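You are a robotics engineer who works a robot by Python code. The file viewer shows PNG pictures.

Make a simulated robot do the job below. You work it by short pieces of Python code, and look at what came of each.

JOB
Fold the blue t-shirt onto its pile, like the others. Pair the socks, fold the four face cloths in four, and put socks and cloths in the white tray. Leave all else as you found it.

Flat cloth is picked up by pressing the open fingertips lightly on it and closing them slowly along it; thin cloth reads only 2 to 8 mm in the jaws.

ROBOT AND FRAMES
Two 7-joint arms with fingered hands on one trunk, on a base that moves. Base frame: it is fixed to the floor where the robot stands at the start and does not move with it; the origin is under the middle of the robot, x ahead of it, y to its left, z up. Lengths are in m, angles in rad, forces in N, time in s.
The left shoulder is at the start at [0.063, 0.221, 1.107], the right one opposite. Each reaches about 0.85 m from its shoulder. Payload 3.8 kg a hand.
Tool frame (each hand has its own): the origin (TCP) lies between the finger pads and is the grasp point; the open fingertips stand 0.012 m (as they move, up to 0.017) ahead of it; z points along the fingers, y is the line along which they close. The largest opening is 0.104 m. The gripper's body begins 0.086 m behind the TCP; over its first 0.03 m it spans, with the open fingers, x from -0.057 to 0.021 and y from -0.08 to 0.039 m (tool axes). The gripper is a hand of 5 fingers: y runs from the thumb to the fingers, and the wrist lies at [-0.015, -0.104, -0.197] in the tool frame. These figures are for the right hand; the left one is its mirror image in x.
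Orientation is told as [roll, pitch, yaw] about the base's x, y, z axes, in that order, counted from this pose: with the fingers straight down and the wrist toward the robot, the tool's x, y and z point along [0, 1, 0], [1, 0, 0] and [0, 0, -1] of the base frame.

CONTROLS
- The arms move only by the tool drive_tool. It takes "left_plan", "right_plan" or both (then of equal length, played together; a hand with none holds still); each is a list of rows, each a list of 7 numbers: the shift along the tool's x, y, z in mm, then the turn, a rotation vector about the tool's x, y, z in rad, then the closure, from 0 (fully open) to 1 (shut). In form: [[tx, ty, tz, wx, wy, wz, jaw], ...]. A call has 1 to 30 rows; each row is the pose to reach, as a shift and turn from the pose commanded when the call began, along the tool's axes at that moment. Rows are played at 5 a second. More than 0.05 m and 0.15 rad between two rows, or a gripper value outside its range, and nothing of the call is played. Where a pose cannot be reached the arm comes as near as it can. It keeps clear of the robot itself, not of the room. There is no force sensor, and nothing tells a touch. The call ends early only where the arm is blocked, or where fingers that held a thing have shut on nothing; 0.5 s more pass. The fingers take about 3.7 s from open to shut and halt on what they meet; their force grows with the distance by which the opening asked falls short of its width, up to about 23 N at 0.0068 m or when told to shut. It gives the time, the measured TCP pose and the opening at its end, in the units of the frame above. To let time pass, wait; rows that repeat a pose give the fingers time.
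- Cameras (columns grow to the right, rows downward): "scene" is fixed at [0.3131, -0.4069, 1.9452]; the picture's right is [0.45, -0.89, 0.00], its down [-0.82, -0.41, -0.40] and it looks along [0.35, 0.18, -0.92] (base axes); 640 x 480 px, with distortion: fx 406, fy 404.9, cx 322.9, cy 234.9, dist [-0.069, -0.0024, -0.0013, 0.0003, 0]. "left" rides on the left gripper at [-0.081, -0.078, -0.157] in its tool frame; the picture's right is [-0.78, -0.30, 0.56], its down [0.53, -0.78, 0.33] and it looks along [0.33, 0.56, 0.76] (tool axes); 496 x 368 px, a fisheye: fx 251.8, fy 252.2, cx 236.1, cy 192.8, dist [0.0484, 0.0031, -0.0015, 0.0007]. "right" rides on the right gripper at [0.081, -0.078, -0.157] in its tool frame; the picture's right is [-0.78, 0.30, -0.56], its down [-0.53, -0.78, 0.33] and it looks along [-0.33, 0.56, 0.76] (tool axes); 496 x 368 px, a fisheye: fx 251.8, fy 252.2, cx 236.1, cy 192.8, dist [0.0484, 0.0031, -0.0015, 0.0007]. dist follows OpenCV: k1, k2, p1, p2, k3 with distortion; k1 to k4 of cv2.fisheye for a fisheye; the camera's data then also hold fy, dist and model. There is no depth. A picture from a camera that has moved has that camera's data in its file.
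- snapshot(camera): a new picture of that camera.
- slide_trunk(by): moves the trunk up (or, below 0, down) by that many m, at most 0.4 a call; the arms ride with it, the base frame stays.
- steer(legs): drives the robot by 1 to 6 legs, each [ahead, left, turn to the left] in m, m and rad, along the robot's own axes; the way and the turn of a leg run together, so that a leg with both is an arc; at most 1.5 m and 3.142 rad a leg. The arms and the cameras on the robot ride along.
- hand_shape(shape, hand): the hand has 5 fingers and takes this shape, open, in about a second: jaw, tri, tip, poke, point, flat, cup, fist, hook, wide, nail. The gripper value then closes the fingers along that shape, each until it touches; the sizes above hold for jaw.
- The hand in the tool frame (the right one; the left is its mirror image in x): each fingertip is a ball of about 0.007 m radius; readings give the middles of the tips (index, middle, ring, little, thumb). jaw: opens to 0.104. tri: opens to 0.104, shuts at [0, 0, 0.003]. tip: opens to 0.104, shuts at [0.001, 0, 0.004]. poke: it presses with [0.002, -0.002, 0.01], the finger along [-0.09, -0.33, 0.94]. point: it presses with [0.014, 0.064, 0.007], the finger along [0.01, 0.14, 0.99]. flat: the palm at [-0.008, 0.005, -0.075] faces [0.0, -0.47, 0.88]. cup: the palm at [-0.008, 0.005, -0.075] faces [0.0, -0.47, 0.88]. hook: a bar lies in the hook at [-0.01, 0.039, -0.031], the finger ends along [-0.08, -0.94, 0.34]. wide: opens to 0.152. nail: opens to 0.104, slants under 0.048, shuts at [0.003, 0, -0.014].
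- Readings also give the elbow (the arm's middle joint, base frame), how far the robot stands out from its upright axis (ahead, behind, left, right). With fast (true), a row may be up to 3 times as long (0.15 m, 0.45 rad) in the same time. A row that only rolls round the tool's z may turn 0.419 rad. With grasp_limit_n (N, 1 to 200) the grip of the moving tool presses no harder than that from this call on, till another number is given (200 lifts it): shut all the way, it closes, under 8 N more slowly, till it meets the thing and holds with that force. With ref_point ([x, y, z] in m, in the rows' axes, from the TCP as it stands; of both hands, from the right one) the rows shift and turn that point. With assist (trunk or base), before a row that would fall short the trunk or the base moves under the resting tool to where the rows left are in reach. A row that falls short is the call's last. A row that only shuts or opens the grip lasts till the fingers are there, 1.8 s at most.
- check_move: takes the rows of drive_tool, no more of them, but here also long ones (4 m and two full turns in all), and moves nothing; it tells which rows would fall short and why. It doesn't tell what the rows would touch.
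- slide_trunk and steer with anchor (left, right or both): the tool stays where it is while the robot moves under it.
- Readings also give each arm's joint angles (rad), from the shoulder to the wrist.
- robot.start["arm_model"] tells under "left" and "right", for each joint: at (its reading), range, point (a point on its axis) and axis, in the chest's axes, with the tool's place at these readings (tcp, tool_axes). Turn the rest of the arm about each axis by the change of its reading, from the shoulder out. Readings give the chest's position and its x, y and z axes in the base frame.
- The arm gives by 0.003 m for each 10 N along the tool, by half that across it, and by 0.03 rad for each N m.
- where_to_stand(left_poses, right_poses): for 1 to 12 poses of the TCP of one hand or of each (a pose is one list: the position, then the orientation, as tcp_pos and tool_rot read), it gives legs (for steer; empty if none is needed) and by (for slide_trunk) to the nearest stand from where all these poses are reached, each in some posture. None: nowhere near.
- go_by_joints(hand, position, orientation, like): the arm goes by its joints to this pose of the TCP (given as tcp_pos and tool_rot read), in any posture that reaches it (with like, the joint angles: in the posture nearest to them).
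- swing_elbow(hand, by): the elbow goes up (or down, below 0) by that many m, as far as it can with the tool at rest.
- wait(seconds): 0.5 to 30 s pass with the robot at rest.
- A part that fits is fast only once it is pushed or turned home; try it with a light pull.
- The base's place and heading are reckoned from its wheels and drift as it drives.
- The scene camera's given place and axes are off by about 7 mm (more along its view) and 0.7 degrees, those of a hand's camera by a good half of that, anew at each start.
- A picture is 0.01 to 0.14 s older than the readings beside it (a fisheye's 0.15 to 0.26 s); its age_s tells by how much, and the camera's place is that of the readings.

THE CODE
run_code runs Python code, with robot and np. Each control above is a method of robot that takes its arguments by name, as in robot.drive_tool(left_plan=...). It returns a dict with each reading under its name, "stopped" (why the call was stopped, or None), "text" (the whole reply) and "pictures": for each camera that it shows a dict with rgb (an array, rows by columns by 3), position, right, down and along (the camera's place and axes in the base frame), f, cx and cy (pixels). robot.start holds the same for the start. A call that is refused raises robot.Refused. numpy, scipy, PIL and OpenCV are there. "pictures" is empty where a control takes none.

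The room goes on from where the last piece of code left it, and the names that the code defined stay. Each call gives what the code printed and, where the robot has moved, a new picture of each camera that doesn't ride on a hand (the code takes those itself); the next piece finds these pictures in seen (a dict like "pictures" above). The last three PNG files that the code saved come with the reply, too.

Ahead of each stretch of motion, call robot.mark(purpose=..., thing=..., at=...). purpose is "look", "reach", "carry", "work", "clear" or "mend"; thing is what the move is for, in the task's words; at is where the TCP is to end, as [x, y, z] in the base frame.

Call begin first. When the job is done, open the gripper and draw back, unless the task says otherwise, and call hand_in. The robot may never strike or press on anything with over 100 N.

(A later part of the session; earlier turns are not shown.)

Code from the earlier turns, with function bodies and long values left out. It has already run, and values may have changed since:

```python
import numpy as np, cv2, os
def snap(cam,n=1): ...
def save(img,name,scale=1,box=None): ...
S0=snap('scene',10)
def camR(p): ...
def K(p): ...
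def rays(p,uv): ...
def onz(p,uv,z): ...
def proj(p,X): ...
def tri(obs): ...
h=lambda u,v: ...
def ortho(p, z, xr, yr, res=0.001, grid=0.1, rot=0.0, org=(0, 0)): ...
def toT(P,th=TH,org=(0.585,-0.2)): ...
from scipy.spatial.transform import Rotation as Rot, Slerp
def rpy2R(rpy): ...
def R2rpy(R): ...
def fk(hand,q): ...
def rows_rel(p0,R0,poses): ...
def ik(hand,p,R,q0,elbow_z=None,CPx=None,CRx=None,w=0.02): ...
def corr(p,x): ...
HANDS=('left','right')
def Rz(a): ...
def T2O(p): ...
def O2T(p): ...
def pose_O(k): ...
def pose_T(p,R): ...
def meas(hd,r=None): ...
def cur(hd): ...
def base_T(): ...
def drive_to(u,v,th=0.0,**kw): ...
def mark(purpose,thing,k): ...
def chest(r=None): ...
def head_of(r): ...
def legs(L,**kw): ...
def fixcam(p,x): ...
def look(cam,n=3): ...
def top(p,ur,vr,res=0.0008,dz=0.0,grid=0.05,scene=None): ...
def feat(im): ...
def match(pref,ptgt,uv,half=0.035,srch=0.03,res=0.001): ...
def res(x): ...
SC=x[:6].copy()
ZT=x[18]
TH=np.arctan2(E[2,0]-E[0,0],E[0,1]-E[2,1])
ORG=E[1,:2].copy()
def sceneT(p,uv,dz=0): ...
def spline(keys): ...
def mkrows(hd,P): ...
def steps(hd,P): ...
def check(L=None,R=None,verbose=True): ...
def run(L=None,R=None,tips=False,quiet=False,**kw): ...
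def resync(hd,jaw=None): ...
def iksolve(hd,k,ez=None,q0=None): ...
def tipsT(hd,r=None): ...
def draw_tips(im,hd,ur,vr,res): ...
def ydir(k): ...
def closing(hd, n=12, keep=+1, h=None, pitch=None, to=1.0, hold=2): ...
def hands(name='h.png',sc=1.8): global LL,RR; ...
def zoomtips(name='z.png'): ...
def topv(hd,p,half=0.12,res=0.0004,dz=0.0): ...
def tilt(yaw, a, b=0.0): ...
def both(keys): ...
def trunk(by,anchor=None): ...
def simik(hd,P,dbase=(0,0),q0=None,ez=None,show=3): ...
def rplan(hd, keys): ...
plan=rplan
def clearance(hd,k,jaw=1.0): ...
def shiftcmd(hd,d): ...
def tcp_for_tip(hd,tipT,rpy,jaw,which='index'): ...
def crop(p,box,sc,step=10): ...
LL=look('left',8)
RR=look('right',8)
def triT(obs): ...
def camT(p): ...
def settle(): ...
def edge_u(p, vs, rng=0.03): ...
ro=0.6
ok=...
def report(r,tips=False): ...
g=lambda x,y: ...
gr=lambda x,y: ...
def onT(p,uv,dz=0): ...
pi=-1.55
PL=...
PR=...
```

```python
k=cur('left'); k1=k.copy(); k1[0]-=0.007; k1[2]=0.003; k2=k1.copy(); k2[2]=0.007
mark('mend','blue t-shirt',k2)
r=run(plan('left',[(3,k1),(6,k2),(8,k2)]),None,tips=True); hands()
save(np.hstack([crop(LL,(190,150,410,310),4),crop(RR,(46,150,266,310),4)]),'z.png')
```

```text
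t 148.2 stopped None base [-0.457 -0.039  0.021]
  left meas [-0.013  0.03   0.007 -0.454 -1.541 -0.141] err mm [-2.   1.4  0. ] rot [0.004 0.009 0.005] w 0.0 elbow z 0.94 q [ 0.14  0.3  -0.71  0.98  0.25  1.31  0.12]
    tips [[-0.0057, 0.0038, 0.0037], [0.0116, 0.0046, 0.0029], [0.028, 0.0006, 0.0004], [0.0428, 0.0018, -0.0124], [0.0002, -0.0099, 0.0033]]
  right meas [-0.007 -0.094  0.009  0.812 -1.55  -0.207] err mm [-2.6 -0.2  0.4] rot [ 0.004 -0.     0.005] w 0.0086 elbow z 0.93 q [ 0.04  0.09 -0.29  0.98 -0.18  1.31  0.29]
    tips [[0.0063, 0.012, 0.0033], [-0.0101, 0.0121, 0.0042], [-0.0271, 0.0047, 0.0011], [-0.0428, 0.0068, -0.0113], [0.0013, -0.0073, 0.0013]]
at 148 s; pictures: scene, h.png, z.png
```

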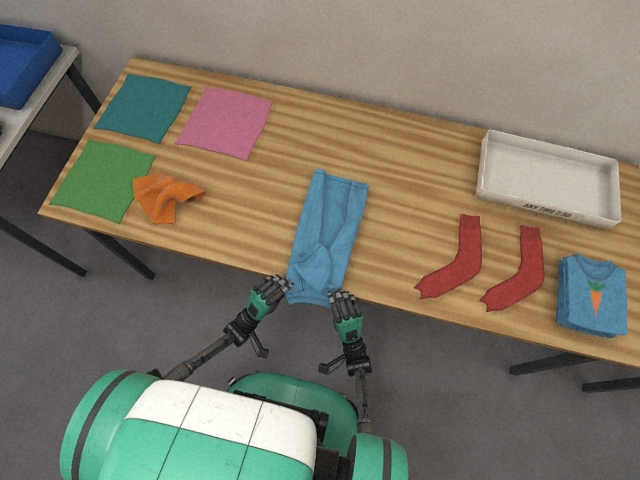

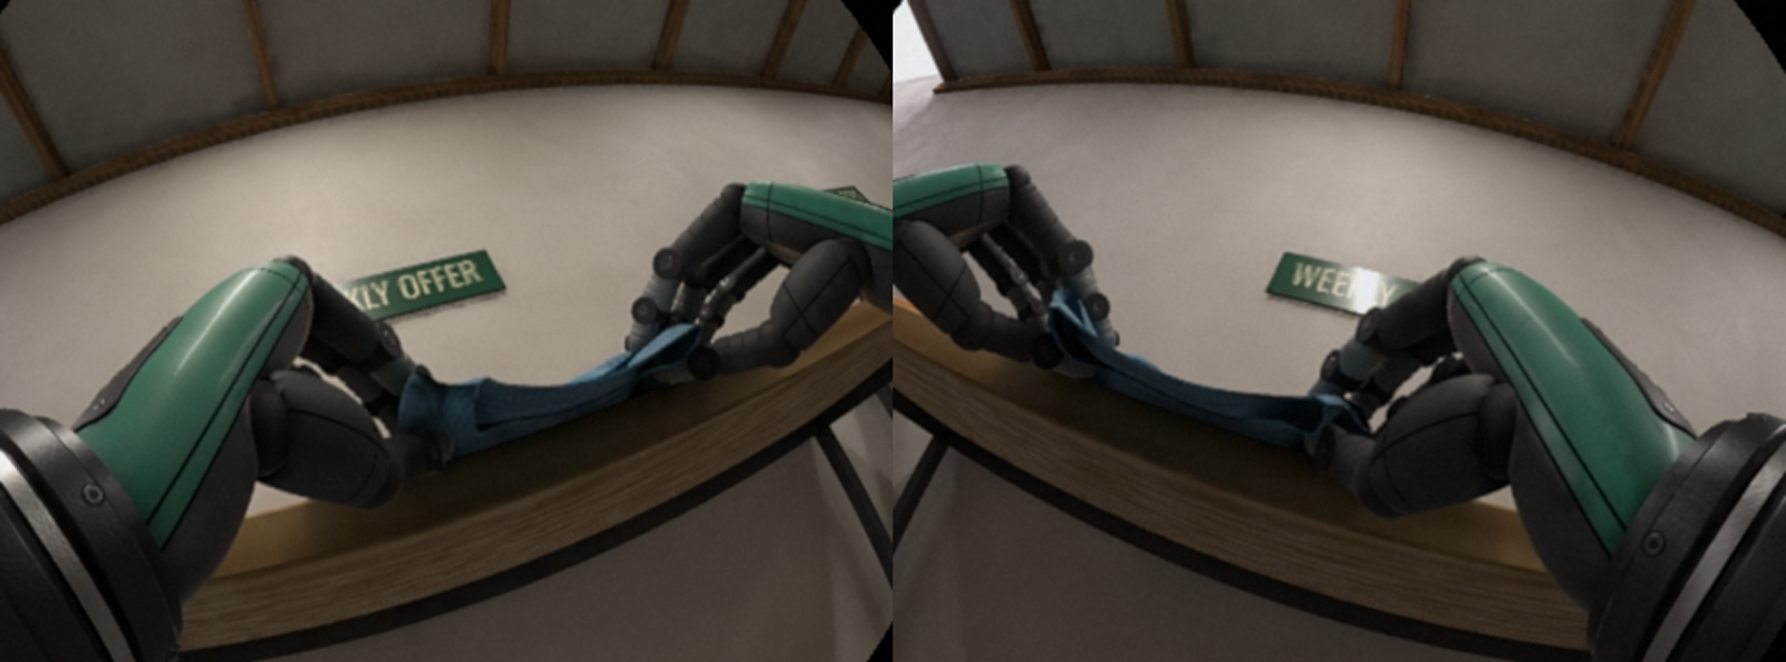

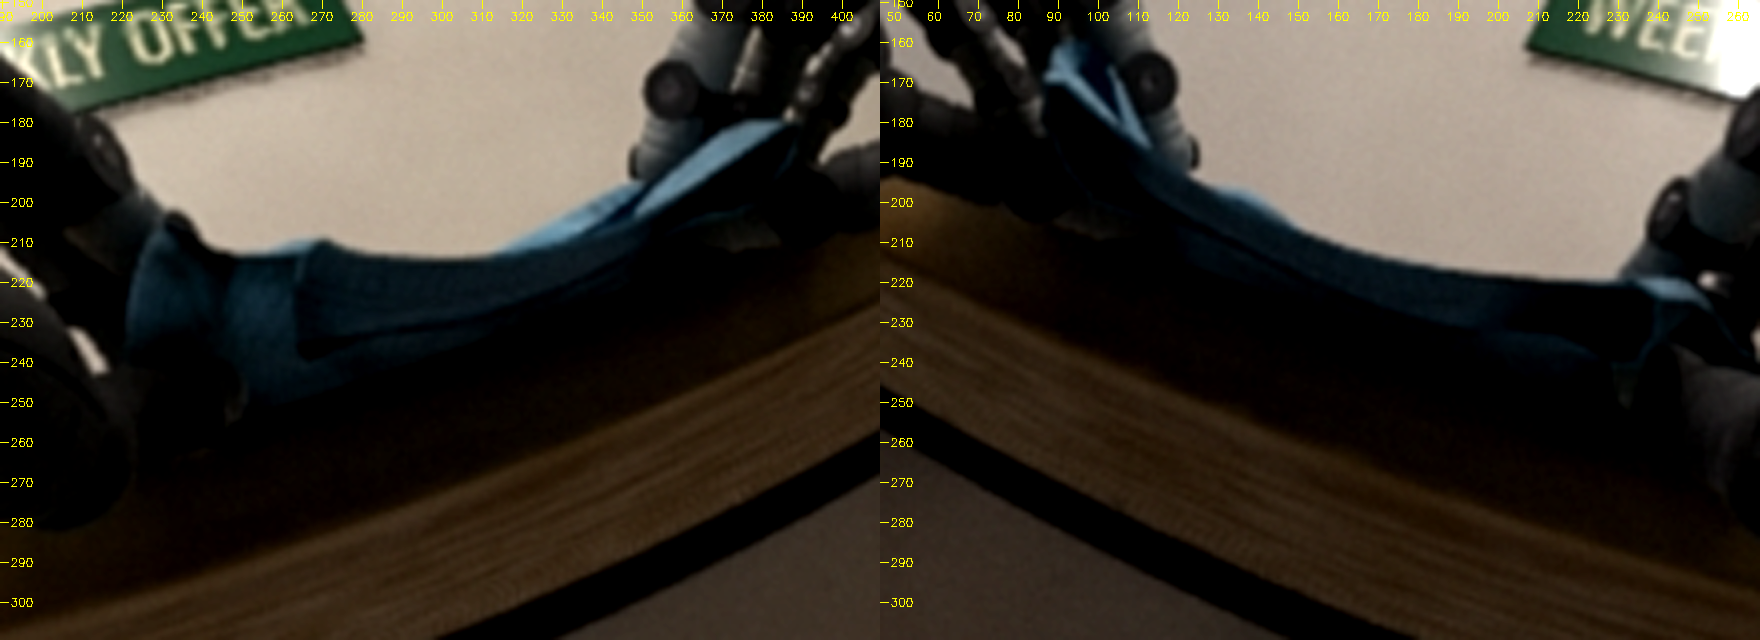

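```python
VL,VR=0.029,-0.094
def two(keys,ro=0.6):
    # row,u,h,pitch,jaw(,dv)
    L=[(k[0],[k[1]-0.002,VL+(k[5] if len(k)>5 else 0),k[2],-ro,k[3],0,k[4]]) for k in keys]
    R=[(k[0],[k[1]+0.002,VR+(k[5] if len(k)>5 else 0),k[2],ro,k[3],0,k[4]]) for k in keys]
    return plan('left',L),plan('right',R)
PL,PR=two([(5,-0.022,0.055,-1.3,1),(17,-0.035,0.215,-0.6,1)])
mark('work','blue t-shirt',[0.15,-0.094,0.045])
if check(PL,PR):
    r=run(PL,PR,tips=True); hands()
    SS=look('scene',6); save(top(SS,(-0.1,0.45),(-0.3,0.25),0.0006),'o.png')
```

```text
every row is in reach [(np.float64(0.018), 0.078), (np.float64(0.018), 0.078)]
t 152.7 stopped None base [-0.457 -0.039  0.021]
  left meas [-0.038  0.029  0.214 -0.6   -0.594  0.002] err mm [-0.9 -0.2 -0.6] rot [-0.     0.006  0.002] w 0.0 elbow z 0.94 q [-0.26  0.21 -0.18  2.48  0.41 -0.78  0.28]
    tips [[-0.0057, 0.0038, 0.0037], [0.0116, 0.0046, 0.0029], [0.028, 0.0006, 0.0004], [0.0428, 0.0018, -0.0124], [0.0002, -0.0099, 0.0033]]
  right meas [-0.035 -0.096  0.216  0.604 -0.608  0.004] err mm [-1.8 -2.   0.6] rot [ 0.003 -0.008  0.006] w 0.0052 elbow z 0.96 q [-0.23  0.43 -0.24  2.49  0.23 -0.68  0.62]
    tips [[0.0056, 0.009, 0.0049], [-0.0098, 0.009, 0.0036], [-0.0272, 0.0031, 0.0012], [-0.0427, 0.0062, -0.0118], [0.0001, -0.0077, 0.0011]]
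at 153 s; pictures: scene, h.png, o.png
```

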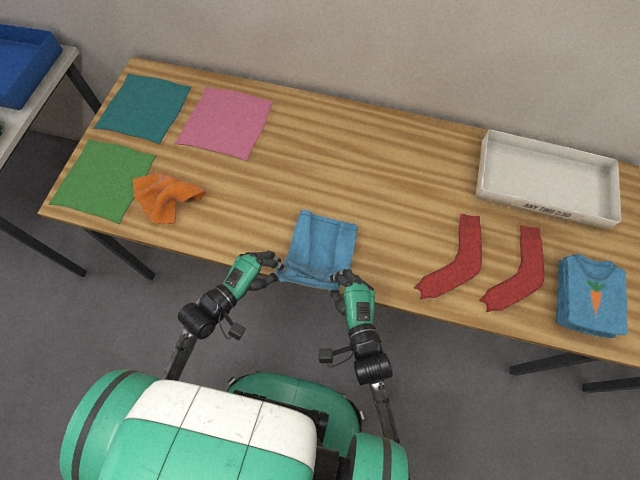

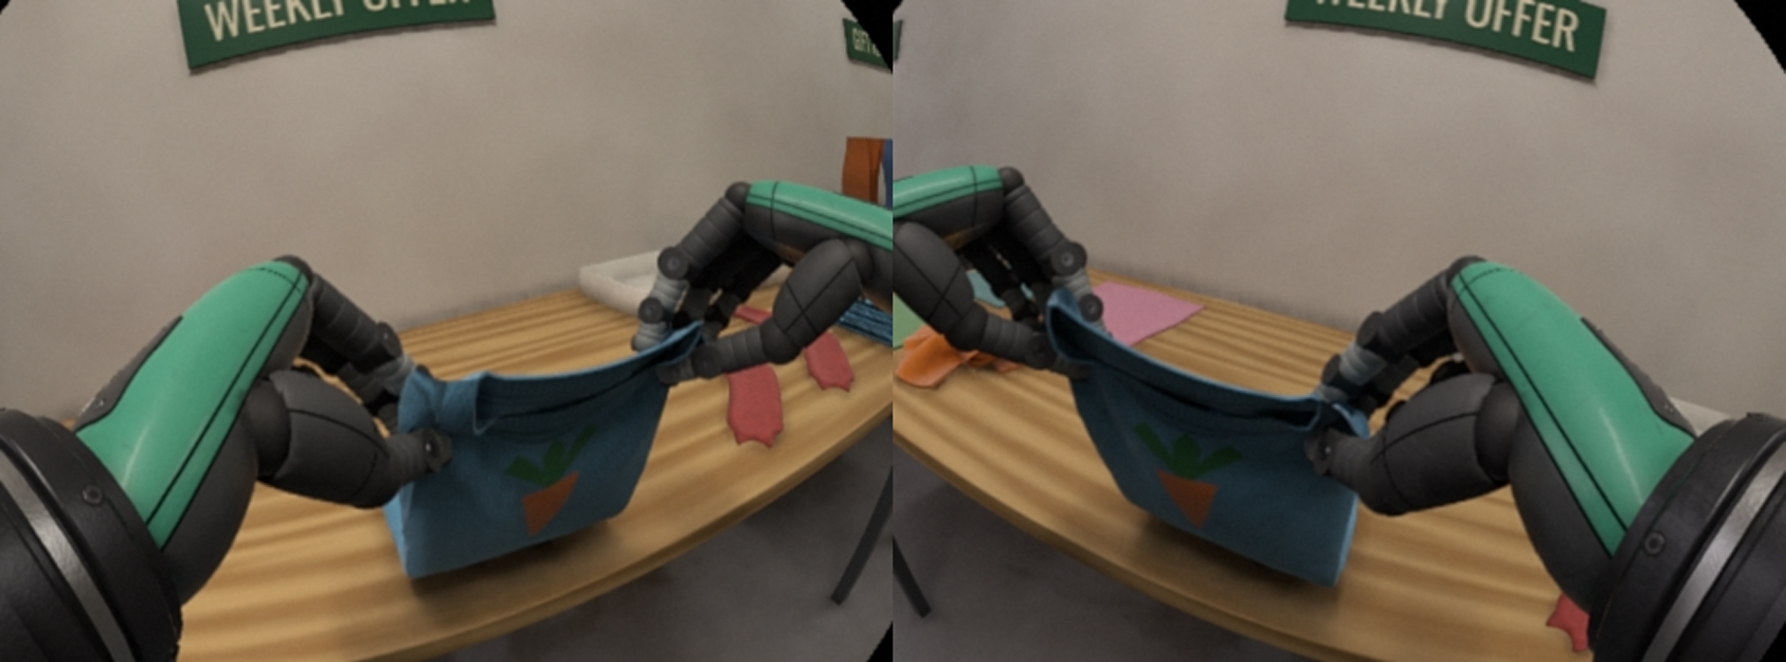

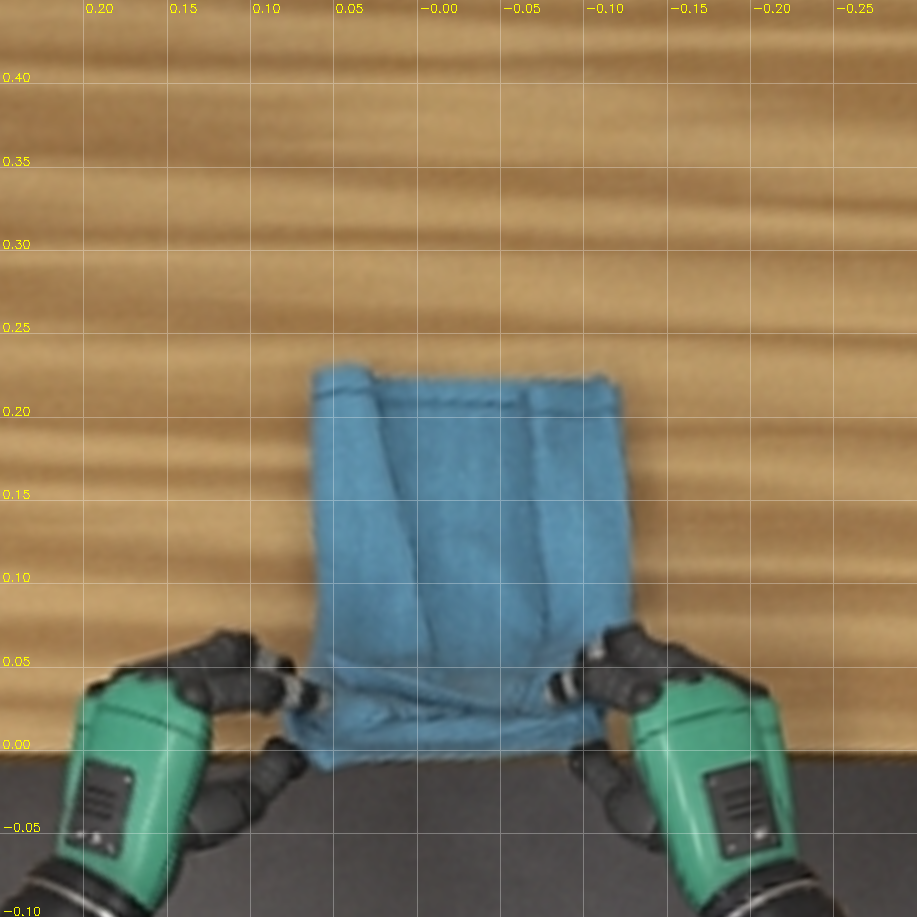

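```python
PL,PR=two([(7,-0.033,0.276,-0.3,1)])
if check(PL,PR):
    r=run(PL,PR)
    SS=look('scene',6); save(top(SS,(-0.1,0.45),(-0.3,0.25),0.0006),'o.png'); hands()
```

```text
left hand would fall short: row 3, 4, 5 (row 3: joint 4 at its end (1 is at the shoulder); short by 0.008 m and 0.035 rad; another posture of the arm reaches the last pose; with assist the robot looks for a place from which the rows are in reach)
right hand would fall short: row 2, 3, 4, 5, 6, 7 (row 2: joint 4 at its end (1 is at the shoulder); short by 0.005 m and 0.017 rad; the last pose is in reach with the trunk moved by 0.05 m; with assist the robot looks for a place from which the rows are in reach) [(np.float64(0.013), 0.064), (np.float64(0.013), 0.064)]
at 153 s; pictures: scene
```

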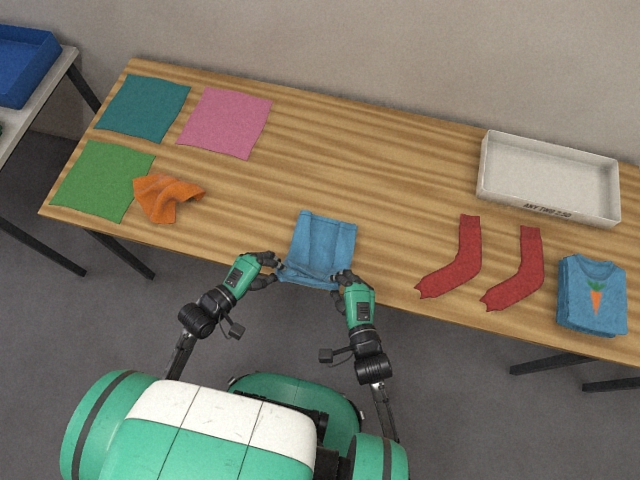

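```python
PL,PR=two([(7,-0.012,0.283,-0.25,1)])
if check(PL,PR):
    r=run(PL,PR)
    SS=look('scene',6); save(top(SS,(-0.1,0.45),(-0.3,0.25),0.0006),'o.png'); hands()
```

```text
every row is in reach [(np.float64(0.015), 0.074), (np.float64(0.015), 0.074)]
t 155.1 stopped None base [-0.457 -0.039  0.021]
  left meas [-0.014  0.03   0.283 -0.6   -0.248  0.006] err mm [0.2 0.7 0.3] rot [-0.     0.002  0.006] w 0.0 elbow z 0.95 q [ 0.3   0.23 -0.19  2.41  0.5  -1.49  0.68]
  right meas [-0.012 -0.096  0.283  0.604 -0.251 -0.   ] err mm [-2.3 -1.7  0.4] rot [ 0.004 -0.001  0.001] w 0.005 elbow z 0.97 q [ 0.31  0.36 -0.23  2.44  0.51 -1.44  0.81]
at 155 s; pictures: scene, o.png, h.png
```

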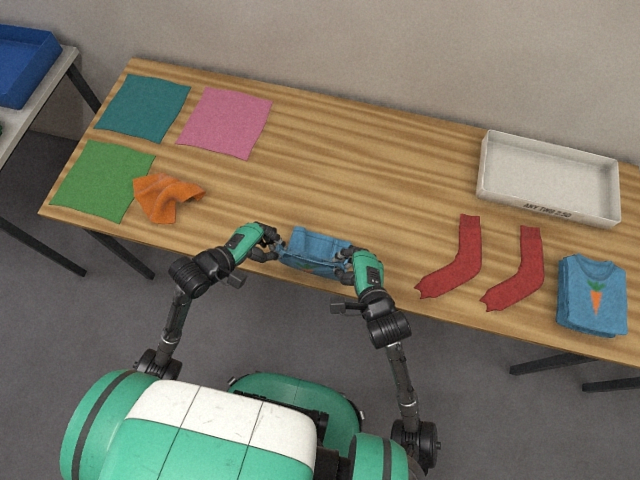

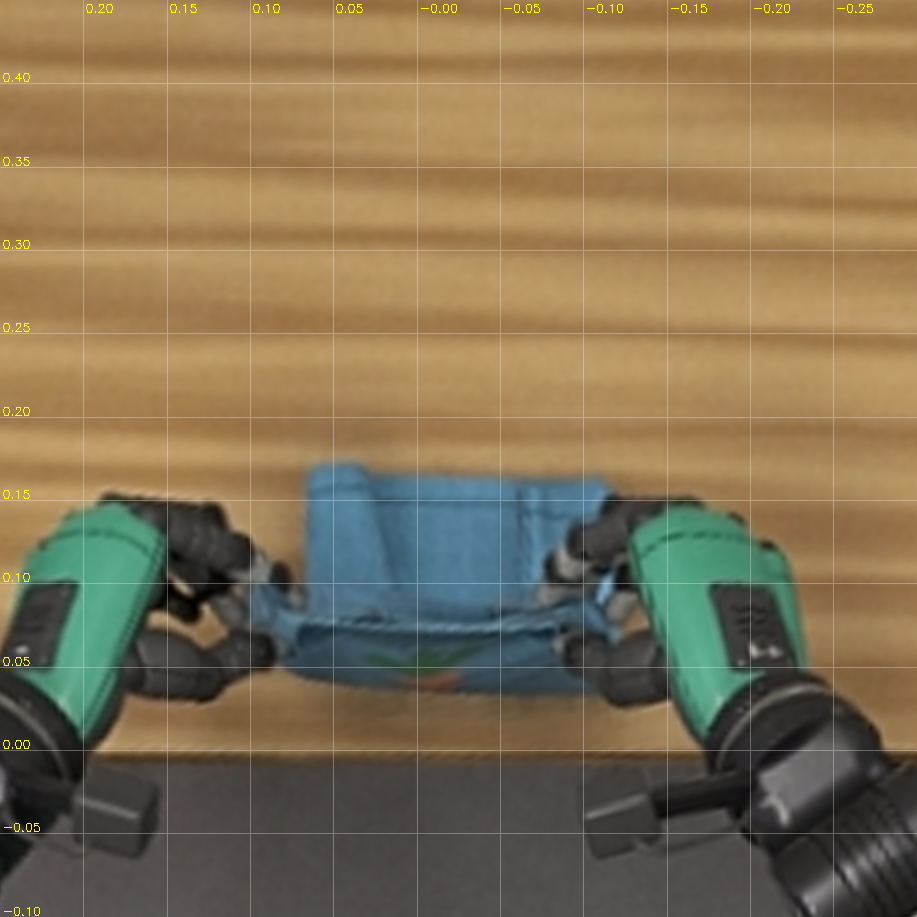

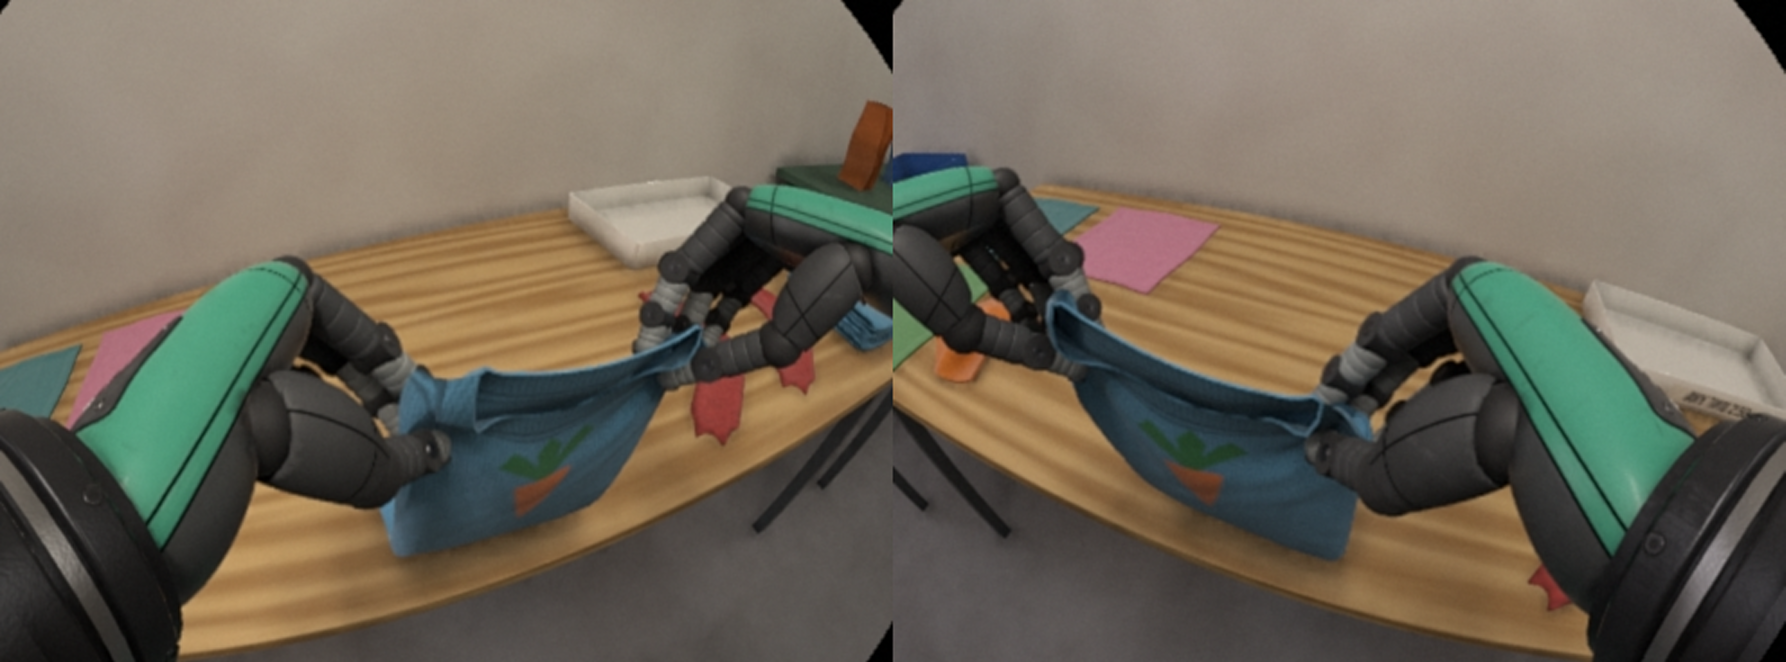

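```python
for pe in (0.65,0.55,0.45,0.35,0.25):
    PL,PR=two([(6,-0.018,0.215,-0.32,1,0.0),(11,0.025,0.172,-0.1,1,0.002),(17,0.098,0.115,pe*0.55,1,0.004),(23,0.147,0.052,pe,1,0.004)])
    ok=check(PL,PR,False)
    if ok: break
print(pe,ok,clearance('left',PL[-1]))
if ok:
    r=run(PL,PR)
    SS=look('scene',6); save(top(SS,(-0.1,0.3),(-0.23,0.17),0.0005,0.02),'o.png'); hands()
```

```text
0.65 True [0.041 0.047 0.028 0.043 0.054 0.028 0.082 0.111 0.075 0.06  0.214 0.183 0.141]
t 160.6 stopped None base [-0.457 -0.039  0.021]
  left meas [ 0.143  0.034  0.051 -0.595  0.651  0.002] err mm [-1.9  1.3 -0.6] rot [ 0.004  0.001 -0.001] w 0.0 elbow z 1.09 q [ 1.06  0.07 -0.44  0.57  0.85 -1.38  0.46]
  right meas [ 0.147 -0.09   0.053  0.607  0.648  0.009] err mm [-2.  -0.1  1. ] rot [ 0.006 -0.002  0.005] w 0.005 elbow z 1.08 q [ 1.03  0.1  -0.46  0.65  0.88 -1.37  0.52]
at 161 s; pictures: scene, o.png, h.png
```

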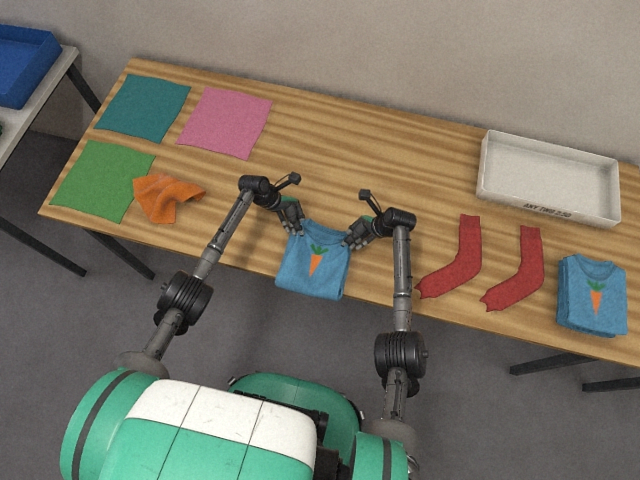

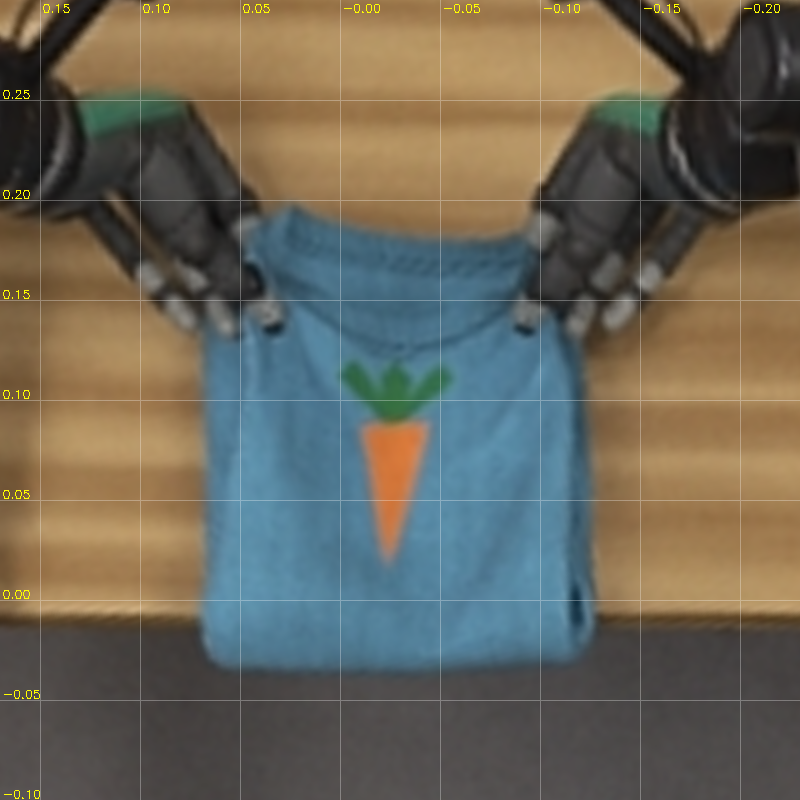

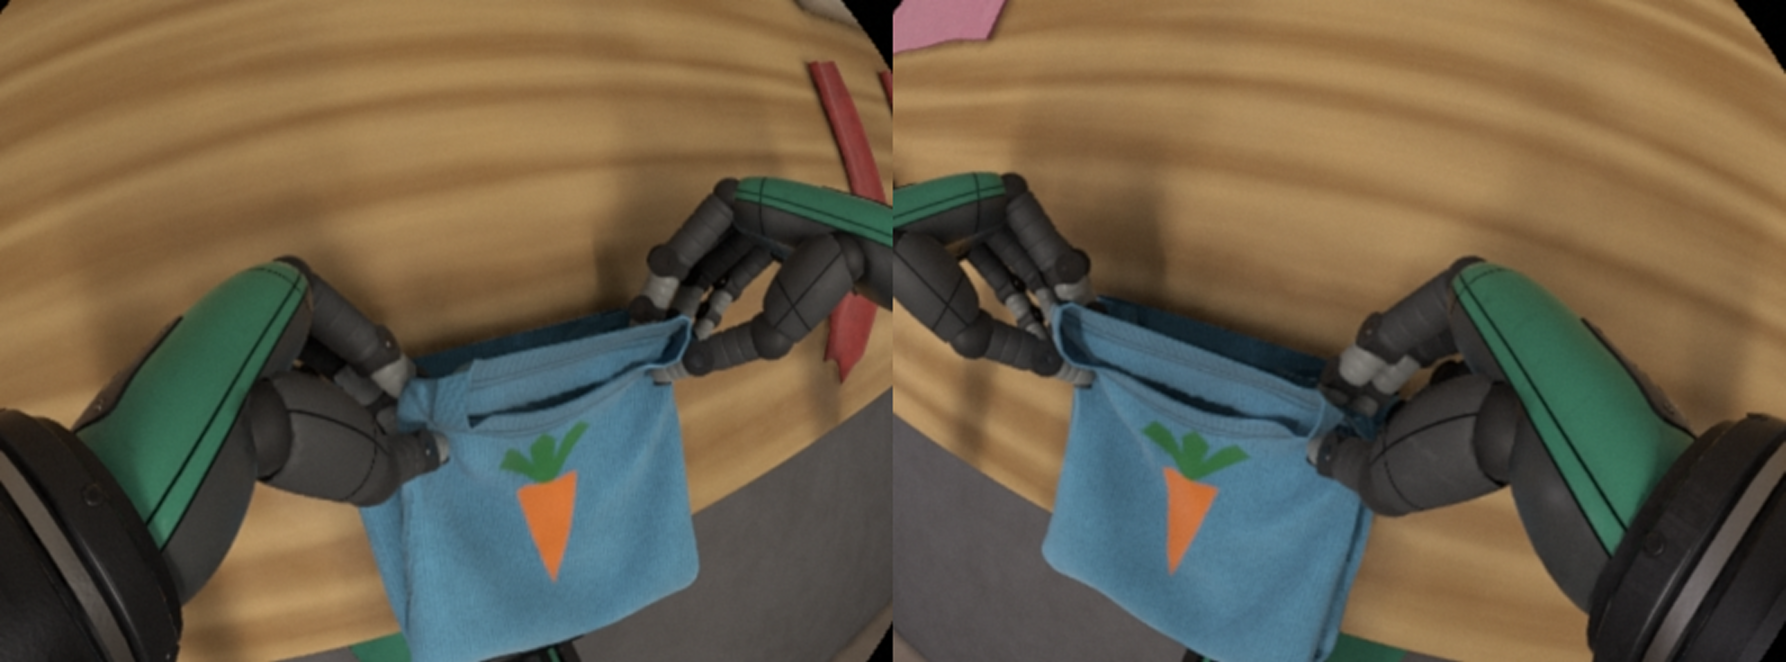

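```python
def sym(keys,vl,vr,du=(0,0)):
    # row,u,spread,h,roll,pitch,jaw
    L=[(n,[u+du[0],vl+s,z,-ro,pi,0,j]) for n,u,s,z,ro,pi,j in keys]; R=[(n,[u+du[1],vr-s,z,ro,pi,0,j]) for n,u,s,z,ro,pi,j in keys]
    return plan('left',L),plan('right',R)
PL,PR=sym([(2,0.147,0,0.046,0.6,0.65,1),(9,0.149,0.004,0.05,0.6,0.62,0.66),(16,0.158,0.055,0.052,0.6,0.5,0.55),(22,0.13,0.085,0.11,0.6,0.15,0.45)],0.033,-0.09,(-0.002,0.002))
mark('clear','blue t-shirt',PR[-1])
print(min(clearance('left',k,k[6]).min() for k in PL))
if check(PL,PR):
    r=run(PL,PR)
    SS=look('scene',6); save(top(SS,(-0.1,0.3),(-0.23,0.17),0.0005,0.02),'o.png'); hands()
```

```text
0.014799446553019856
every row is in reach [(np.float64(0.017), 0.081), (np.float64(0.017), 0.081)]
t 165.5 stopped None base [-0.457 -0.039  0.021]
  left meas [ 0.126  0.119  0.11  -0.594  0.154  0.002] err mm [-1.8  0.8 -0.3] rot [0.006 0.004 0.001] w 0.0561 elbow z 1.0 q [ 0.6   0.4  -0.27  1.47  0.87 -1.26  0.45]
  right meas [ 0.13  -0.176  0.111  0.6    0.146  0.002] err mm [-1.6 -0.7  0.6] rot [ 0.    -0.004  0.002] w 0.057 elbow z 1.01 q [ 0.59  0.45 -0.32  1.51  0.89 -1.21  0.53]
at 166 s; pictures: scene, o.png, h.png
```

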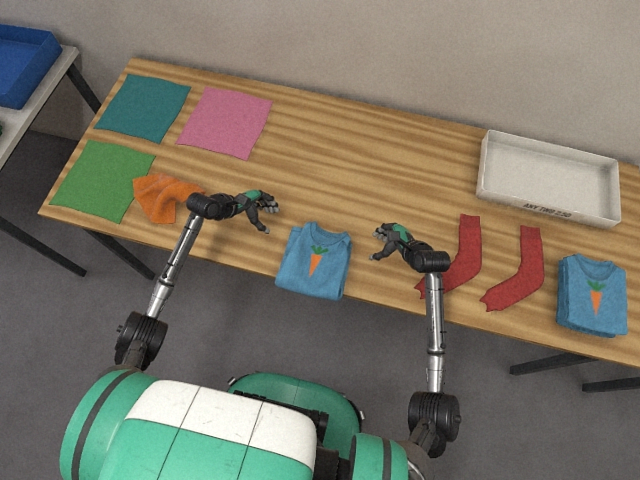

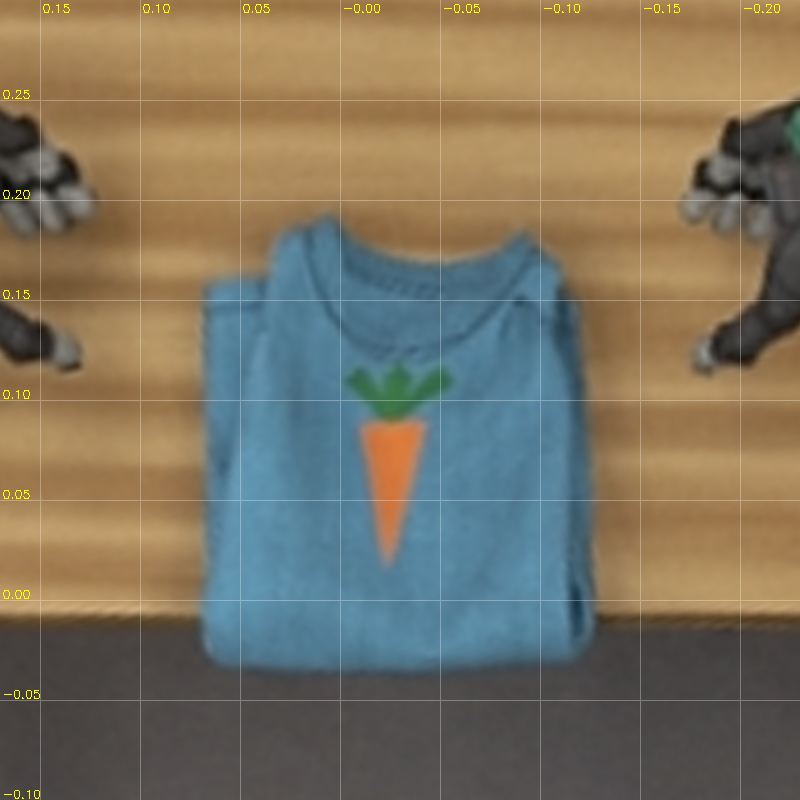

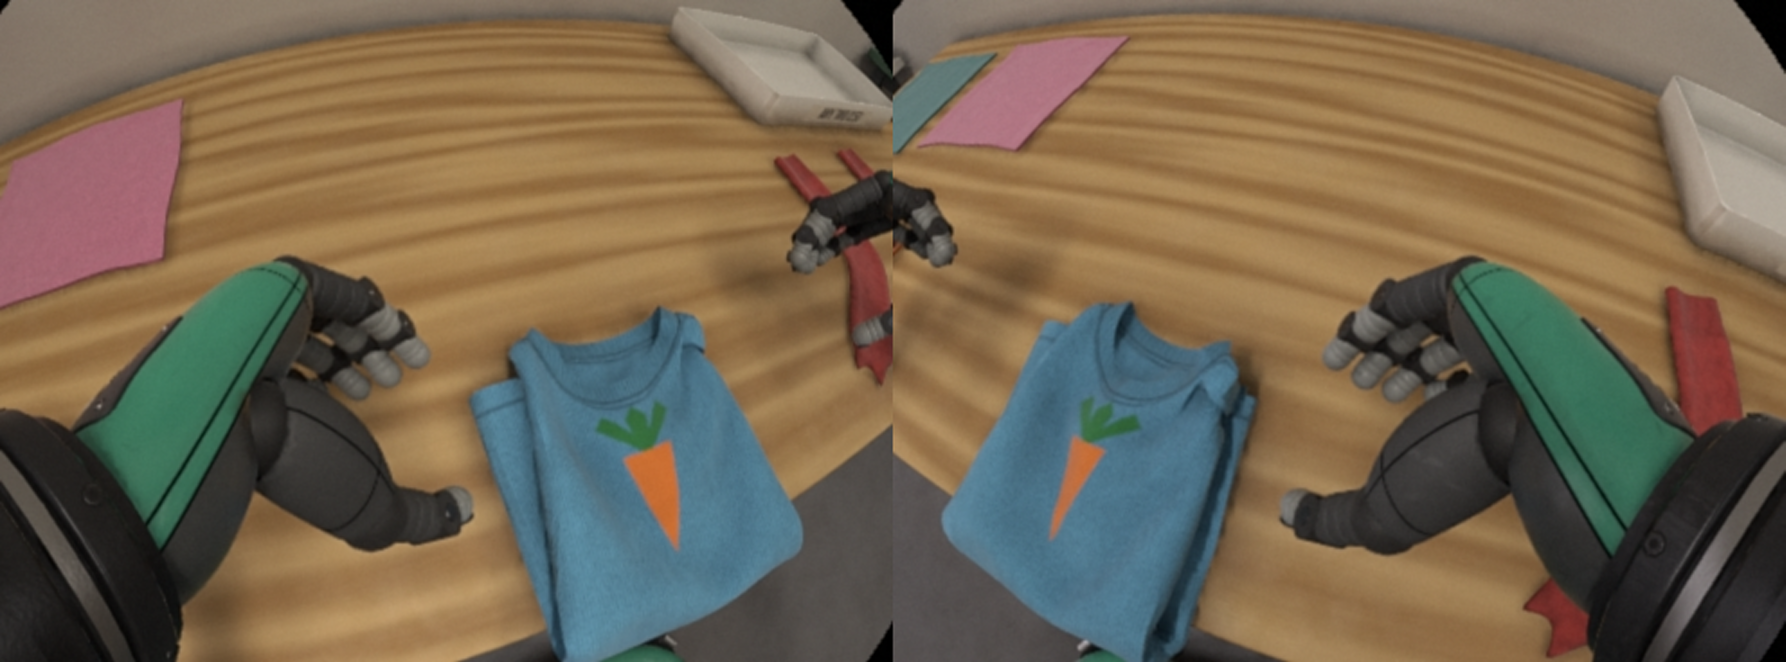

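```python
print('carrot tip',triT([(LL,g(678,553)),(RR,gr(1051,542))]))
print('carrot TL',triT([(LL,g(623,457)),(RR,gr(1072,435))]))
print('carrot TR',triT([(LL,g(673,441)),(RR,gr(1107,448))]))
print('peak R',triT([(LL,g(660,308)),(RR,gr(1228,342))]))
print('peak L',triT([(LL,g(533,329)),(RR,gr(1131,302))]))
print('hem L',triT([(LL,g(472,394)),(RR,gr(1045,323))]))
print('edge',onT(LL,[g(880,436),g(800,492)]),onT(RR,[gr(900,464),gr(1260,643)]))
Sc=corr(S0,SC)
save(np.hstack([top(Sc,(0,0.35),(-1.0,-0.65),0.0005,0.0),top(Sc,(0,0.35),(-1.0,-0.65),0.0005,0.06)]),'o.png')
print(Rz(TH).T@(Sc['position']-np.r_[ORG,ZT]))
```

```text
carrot tip (array([ 0.022, -0.022,  0.017]), [0.0023, 0.0023])
carrot TL (array([ 0.095, -0.008,  0.022]), [0.0012, 0.0012])
carrot TR (array([ 0.094, -0.043,  0.031]), [0.0033, 0.0033])
peak R (array([ 0.19 , -0.09 ,  0.027]), [0.002, 0.002])
peak L (array([0.209, 0.01 , 0.006]), [0.0021, 0.0021])
hem L (array([0.169, 0.073, 0.013]), [0.0007, 0.0007])
edge [[ 0.005 -0.307 -0.   ]
 [ 0.008 -0.166 -0.   ]] [[ 0.005  0.172 -0.   ]
 [ 0.017 -0.171 -0.   ]]
[-0.314 -0.132  1.134]
at 166 s; pictures: o.png
```

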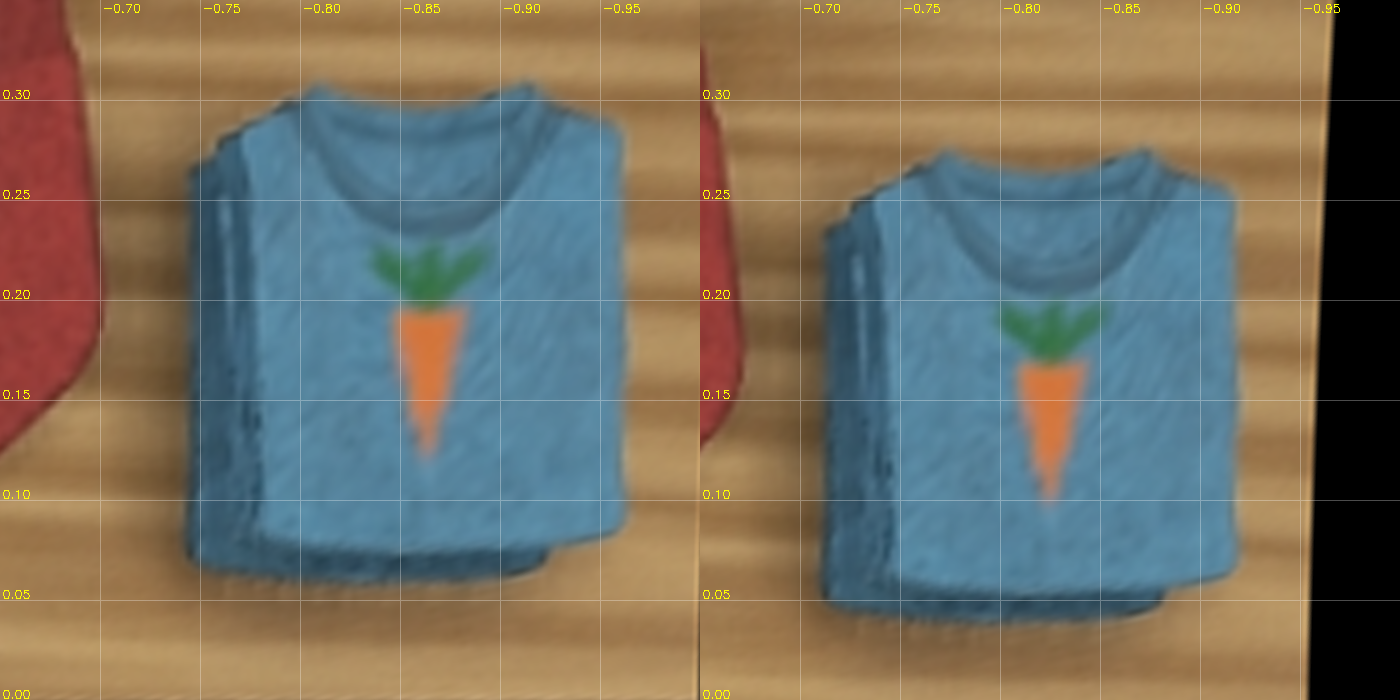

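```python
VL,VR=0.043,-0.096
PL,PR=sym([(11,0.0,0.05,0.125,0.6,-0.7,0.45),(19,-0.058,0.016,0.05,0.6,-1.35,0.42),(24,-0.055,0.008,0.012,0.6,-1.55,0.42),(30,-0.008,0,0.009,0.6,-1.55,0.42)],VL,VR,(-0.002,0.002))
mark('reach','blue t-shirt',PR[-1])
print(min(clearance('left',k,k[6]).min() for k in PL[:24]))
if check(PL,PR):
    r=run(PL,PR,tips=True); hands()
    save(np.hstack([crop(LL,(170,140,430,310),3.5),crop(RR,(66,140,326,310),3.5)]),'z.png')
```

```text
0.0473180591855842
every row is in reach [(np.float64(0.016), 0.103), (np.float64(0.016), 0.103)]
t 171.8 stopped None base [-0.457 -0.039  0.021]
  left meas [-0.012  0.044  0.01  -0.419 -1.544 -0.176] err mm [-1.9  0.5  0.8] rot [0.005 0.006 0.005] w 0.06 elbow z 0.95 q [ 0.15  0.33 -0.71  1.    0.27  1.32  0.13]
    tips [[-0.0058, 0.0378, 0.0045], [0.0111, 0.0369, 0.004], [0.0271, 0.0379, -0.0007], [0.0425, 0.0405, -0.012], [-0.0002, -0.0379, 0.0028]]
  right meas [-0.007 -0.097  0.01   1.07  -1.553 -0.464] err mm [-1.5 -0.9  1.3] rot [ 0.008 -0.005  0.006] w 0.0611 elbow z 0.94 q [ 0.1   0.23 -0.56  0.98  0.13  1.32  0.16]
    tips [[0.0072, 0.0363, 0.0044], [-0.0106, 0.0379, 0.0039], [-0.0286, 0.037, 0.0002], [-0.043, 0.04, -0.0121], [-0.0007, -0.0382, 0.0031]]
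at 172 s; pictures: scene, h.png, z.png
```

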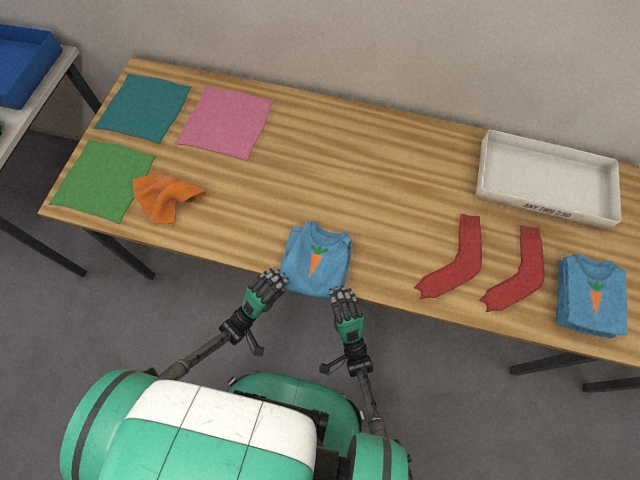

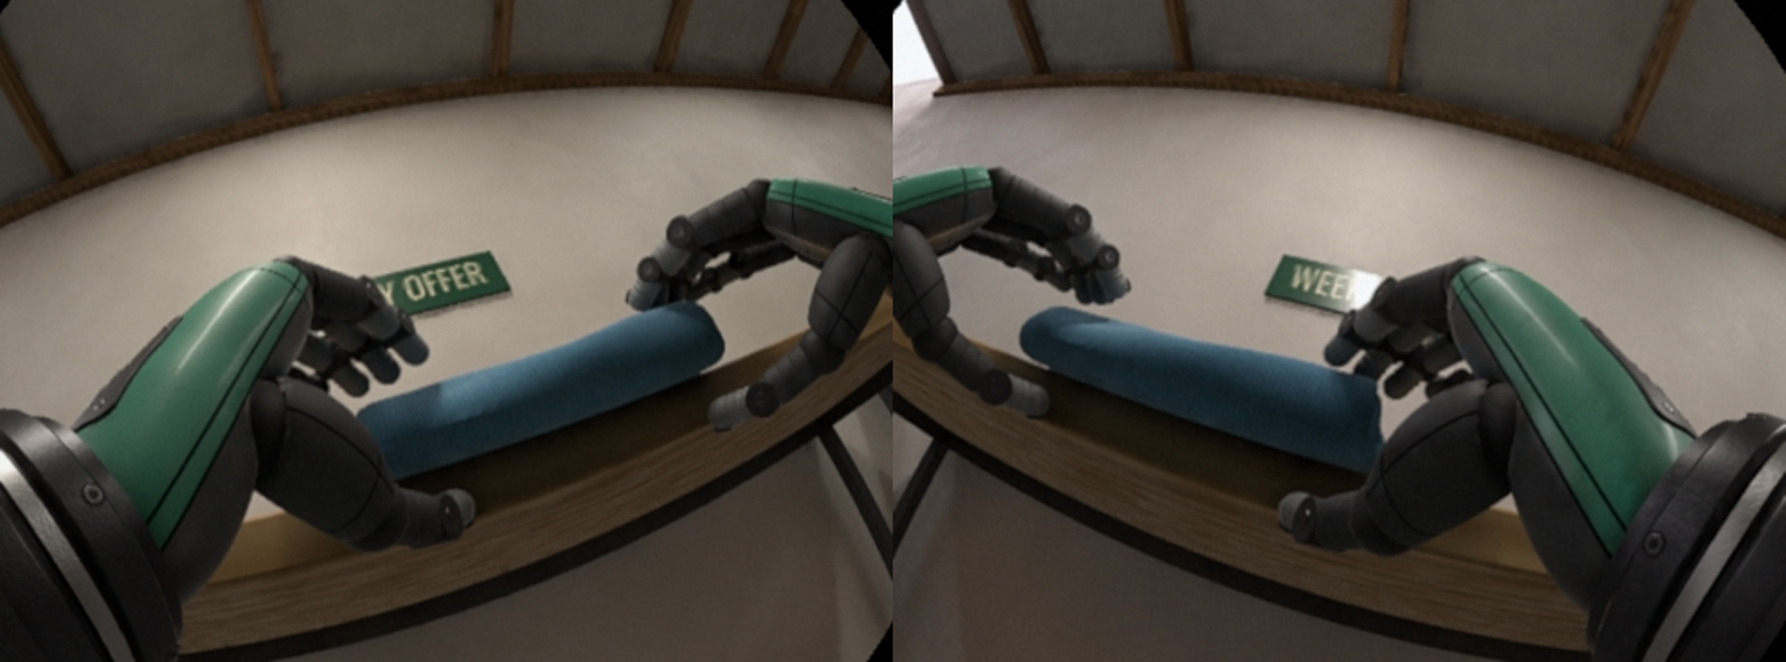

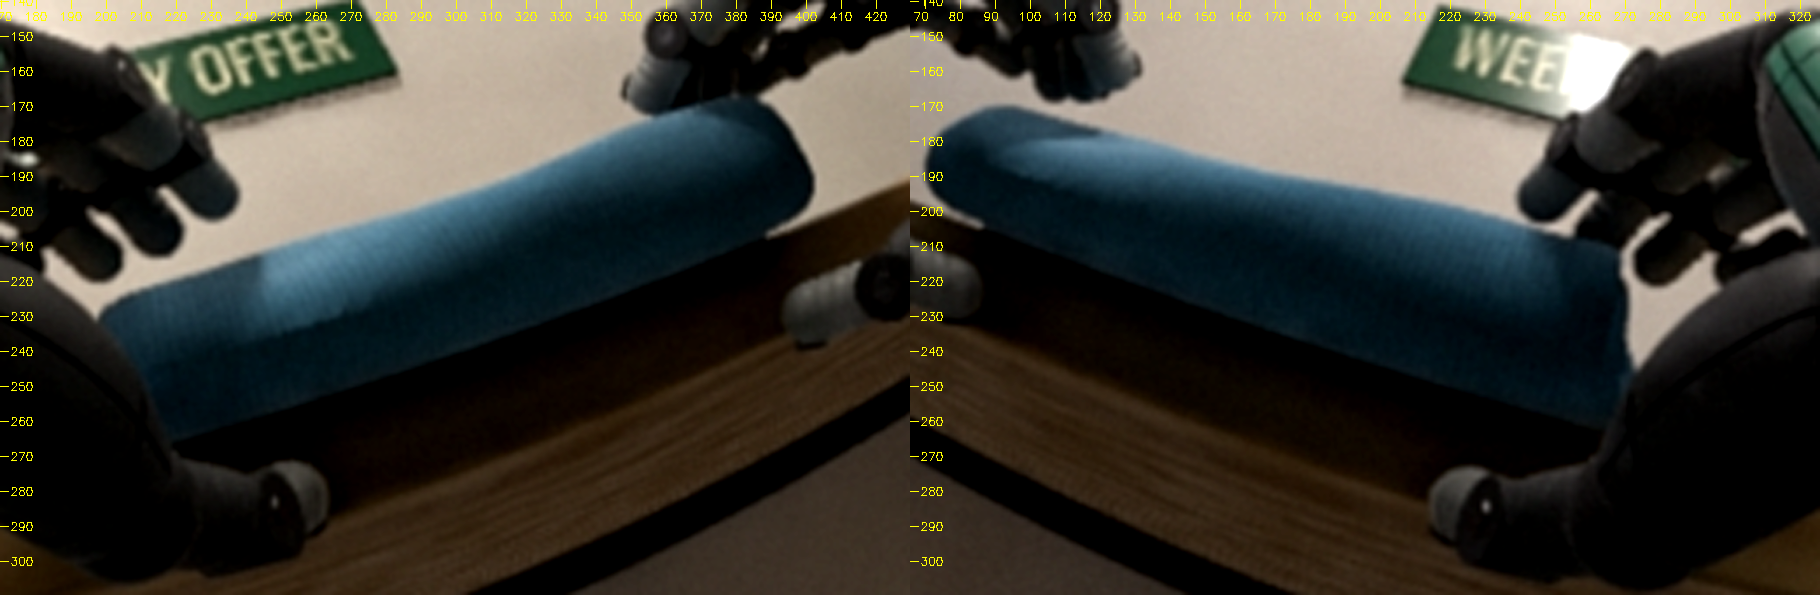

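```python
mark('carry','blue t-shirt',[0.075,-0.90,0.08])
r=run(closing('left',14,0,0.014),closing('right',14,0,0.014),tips=True,grasp_limit_n=16); hands()
save(np.hstack([crop(LL,(170,140,430,310),3.5),crop(RR,(66,140,326,310),3.5)]),'z.png')
save(ortho(Sc,0.0,(-1.0,0.4),(-2.0,0.0),0.002,0.1,TH,ORG),'o.png')
```

```text
t 176.1 stopped None base [-0.457 -0.039  0.021]
  left meas [-0.012  0.044  0.014 -0.403 -1.545 -0.192] err mm [-2.   0.6  0.3] rot [0.005 0.005 0.005] w 0.0108 elbow z 0.95 q [ 0.14  0.34 -0.71  1.03  0.27  1.3   0.12]
    tips [[-0.0046, 0.0135, 0.0048], [0.0111, 0.0119, 0.0029], [0.0279, 0.0073, 0.0009], [0.0428, 0.0099, -0.0121], [-0.0038, -0.0056, 0.0014]]
  right meas [-0.008 -0.096  0.015  1.016 -1.553 -0.412] err mm [-2.1 -0.4  1. ] rot [ 0.007 -0.005  0.004] w 0.0106 elbow z 0.94 q [ 0.09  0.24 -0.56  1.01  0.13  1.3   0.16]
    tips [[0.0058, 0.0135, 0.0041], [-0.011, 0.0151, 0.0048], [-0.027, 0.0097, 0.0005], [-0.0431, 0.0111, -0.0126], [0.0022, -0.0058, 0.0009]]
at 176 s; pictures: scene, h.png, z.png, o.png
```

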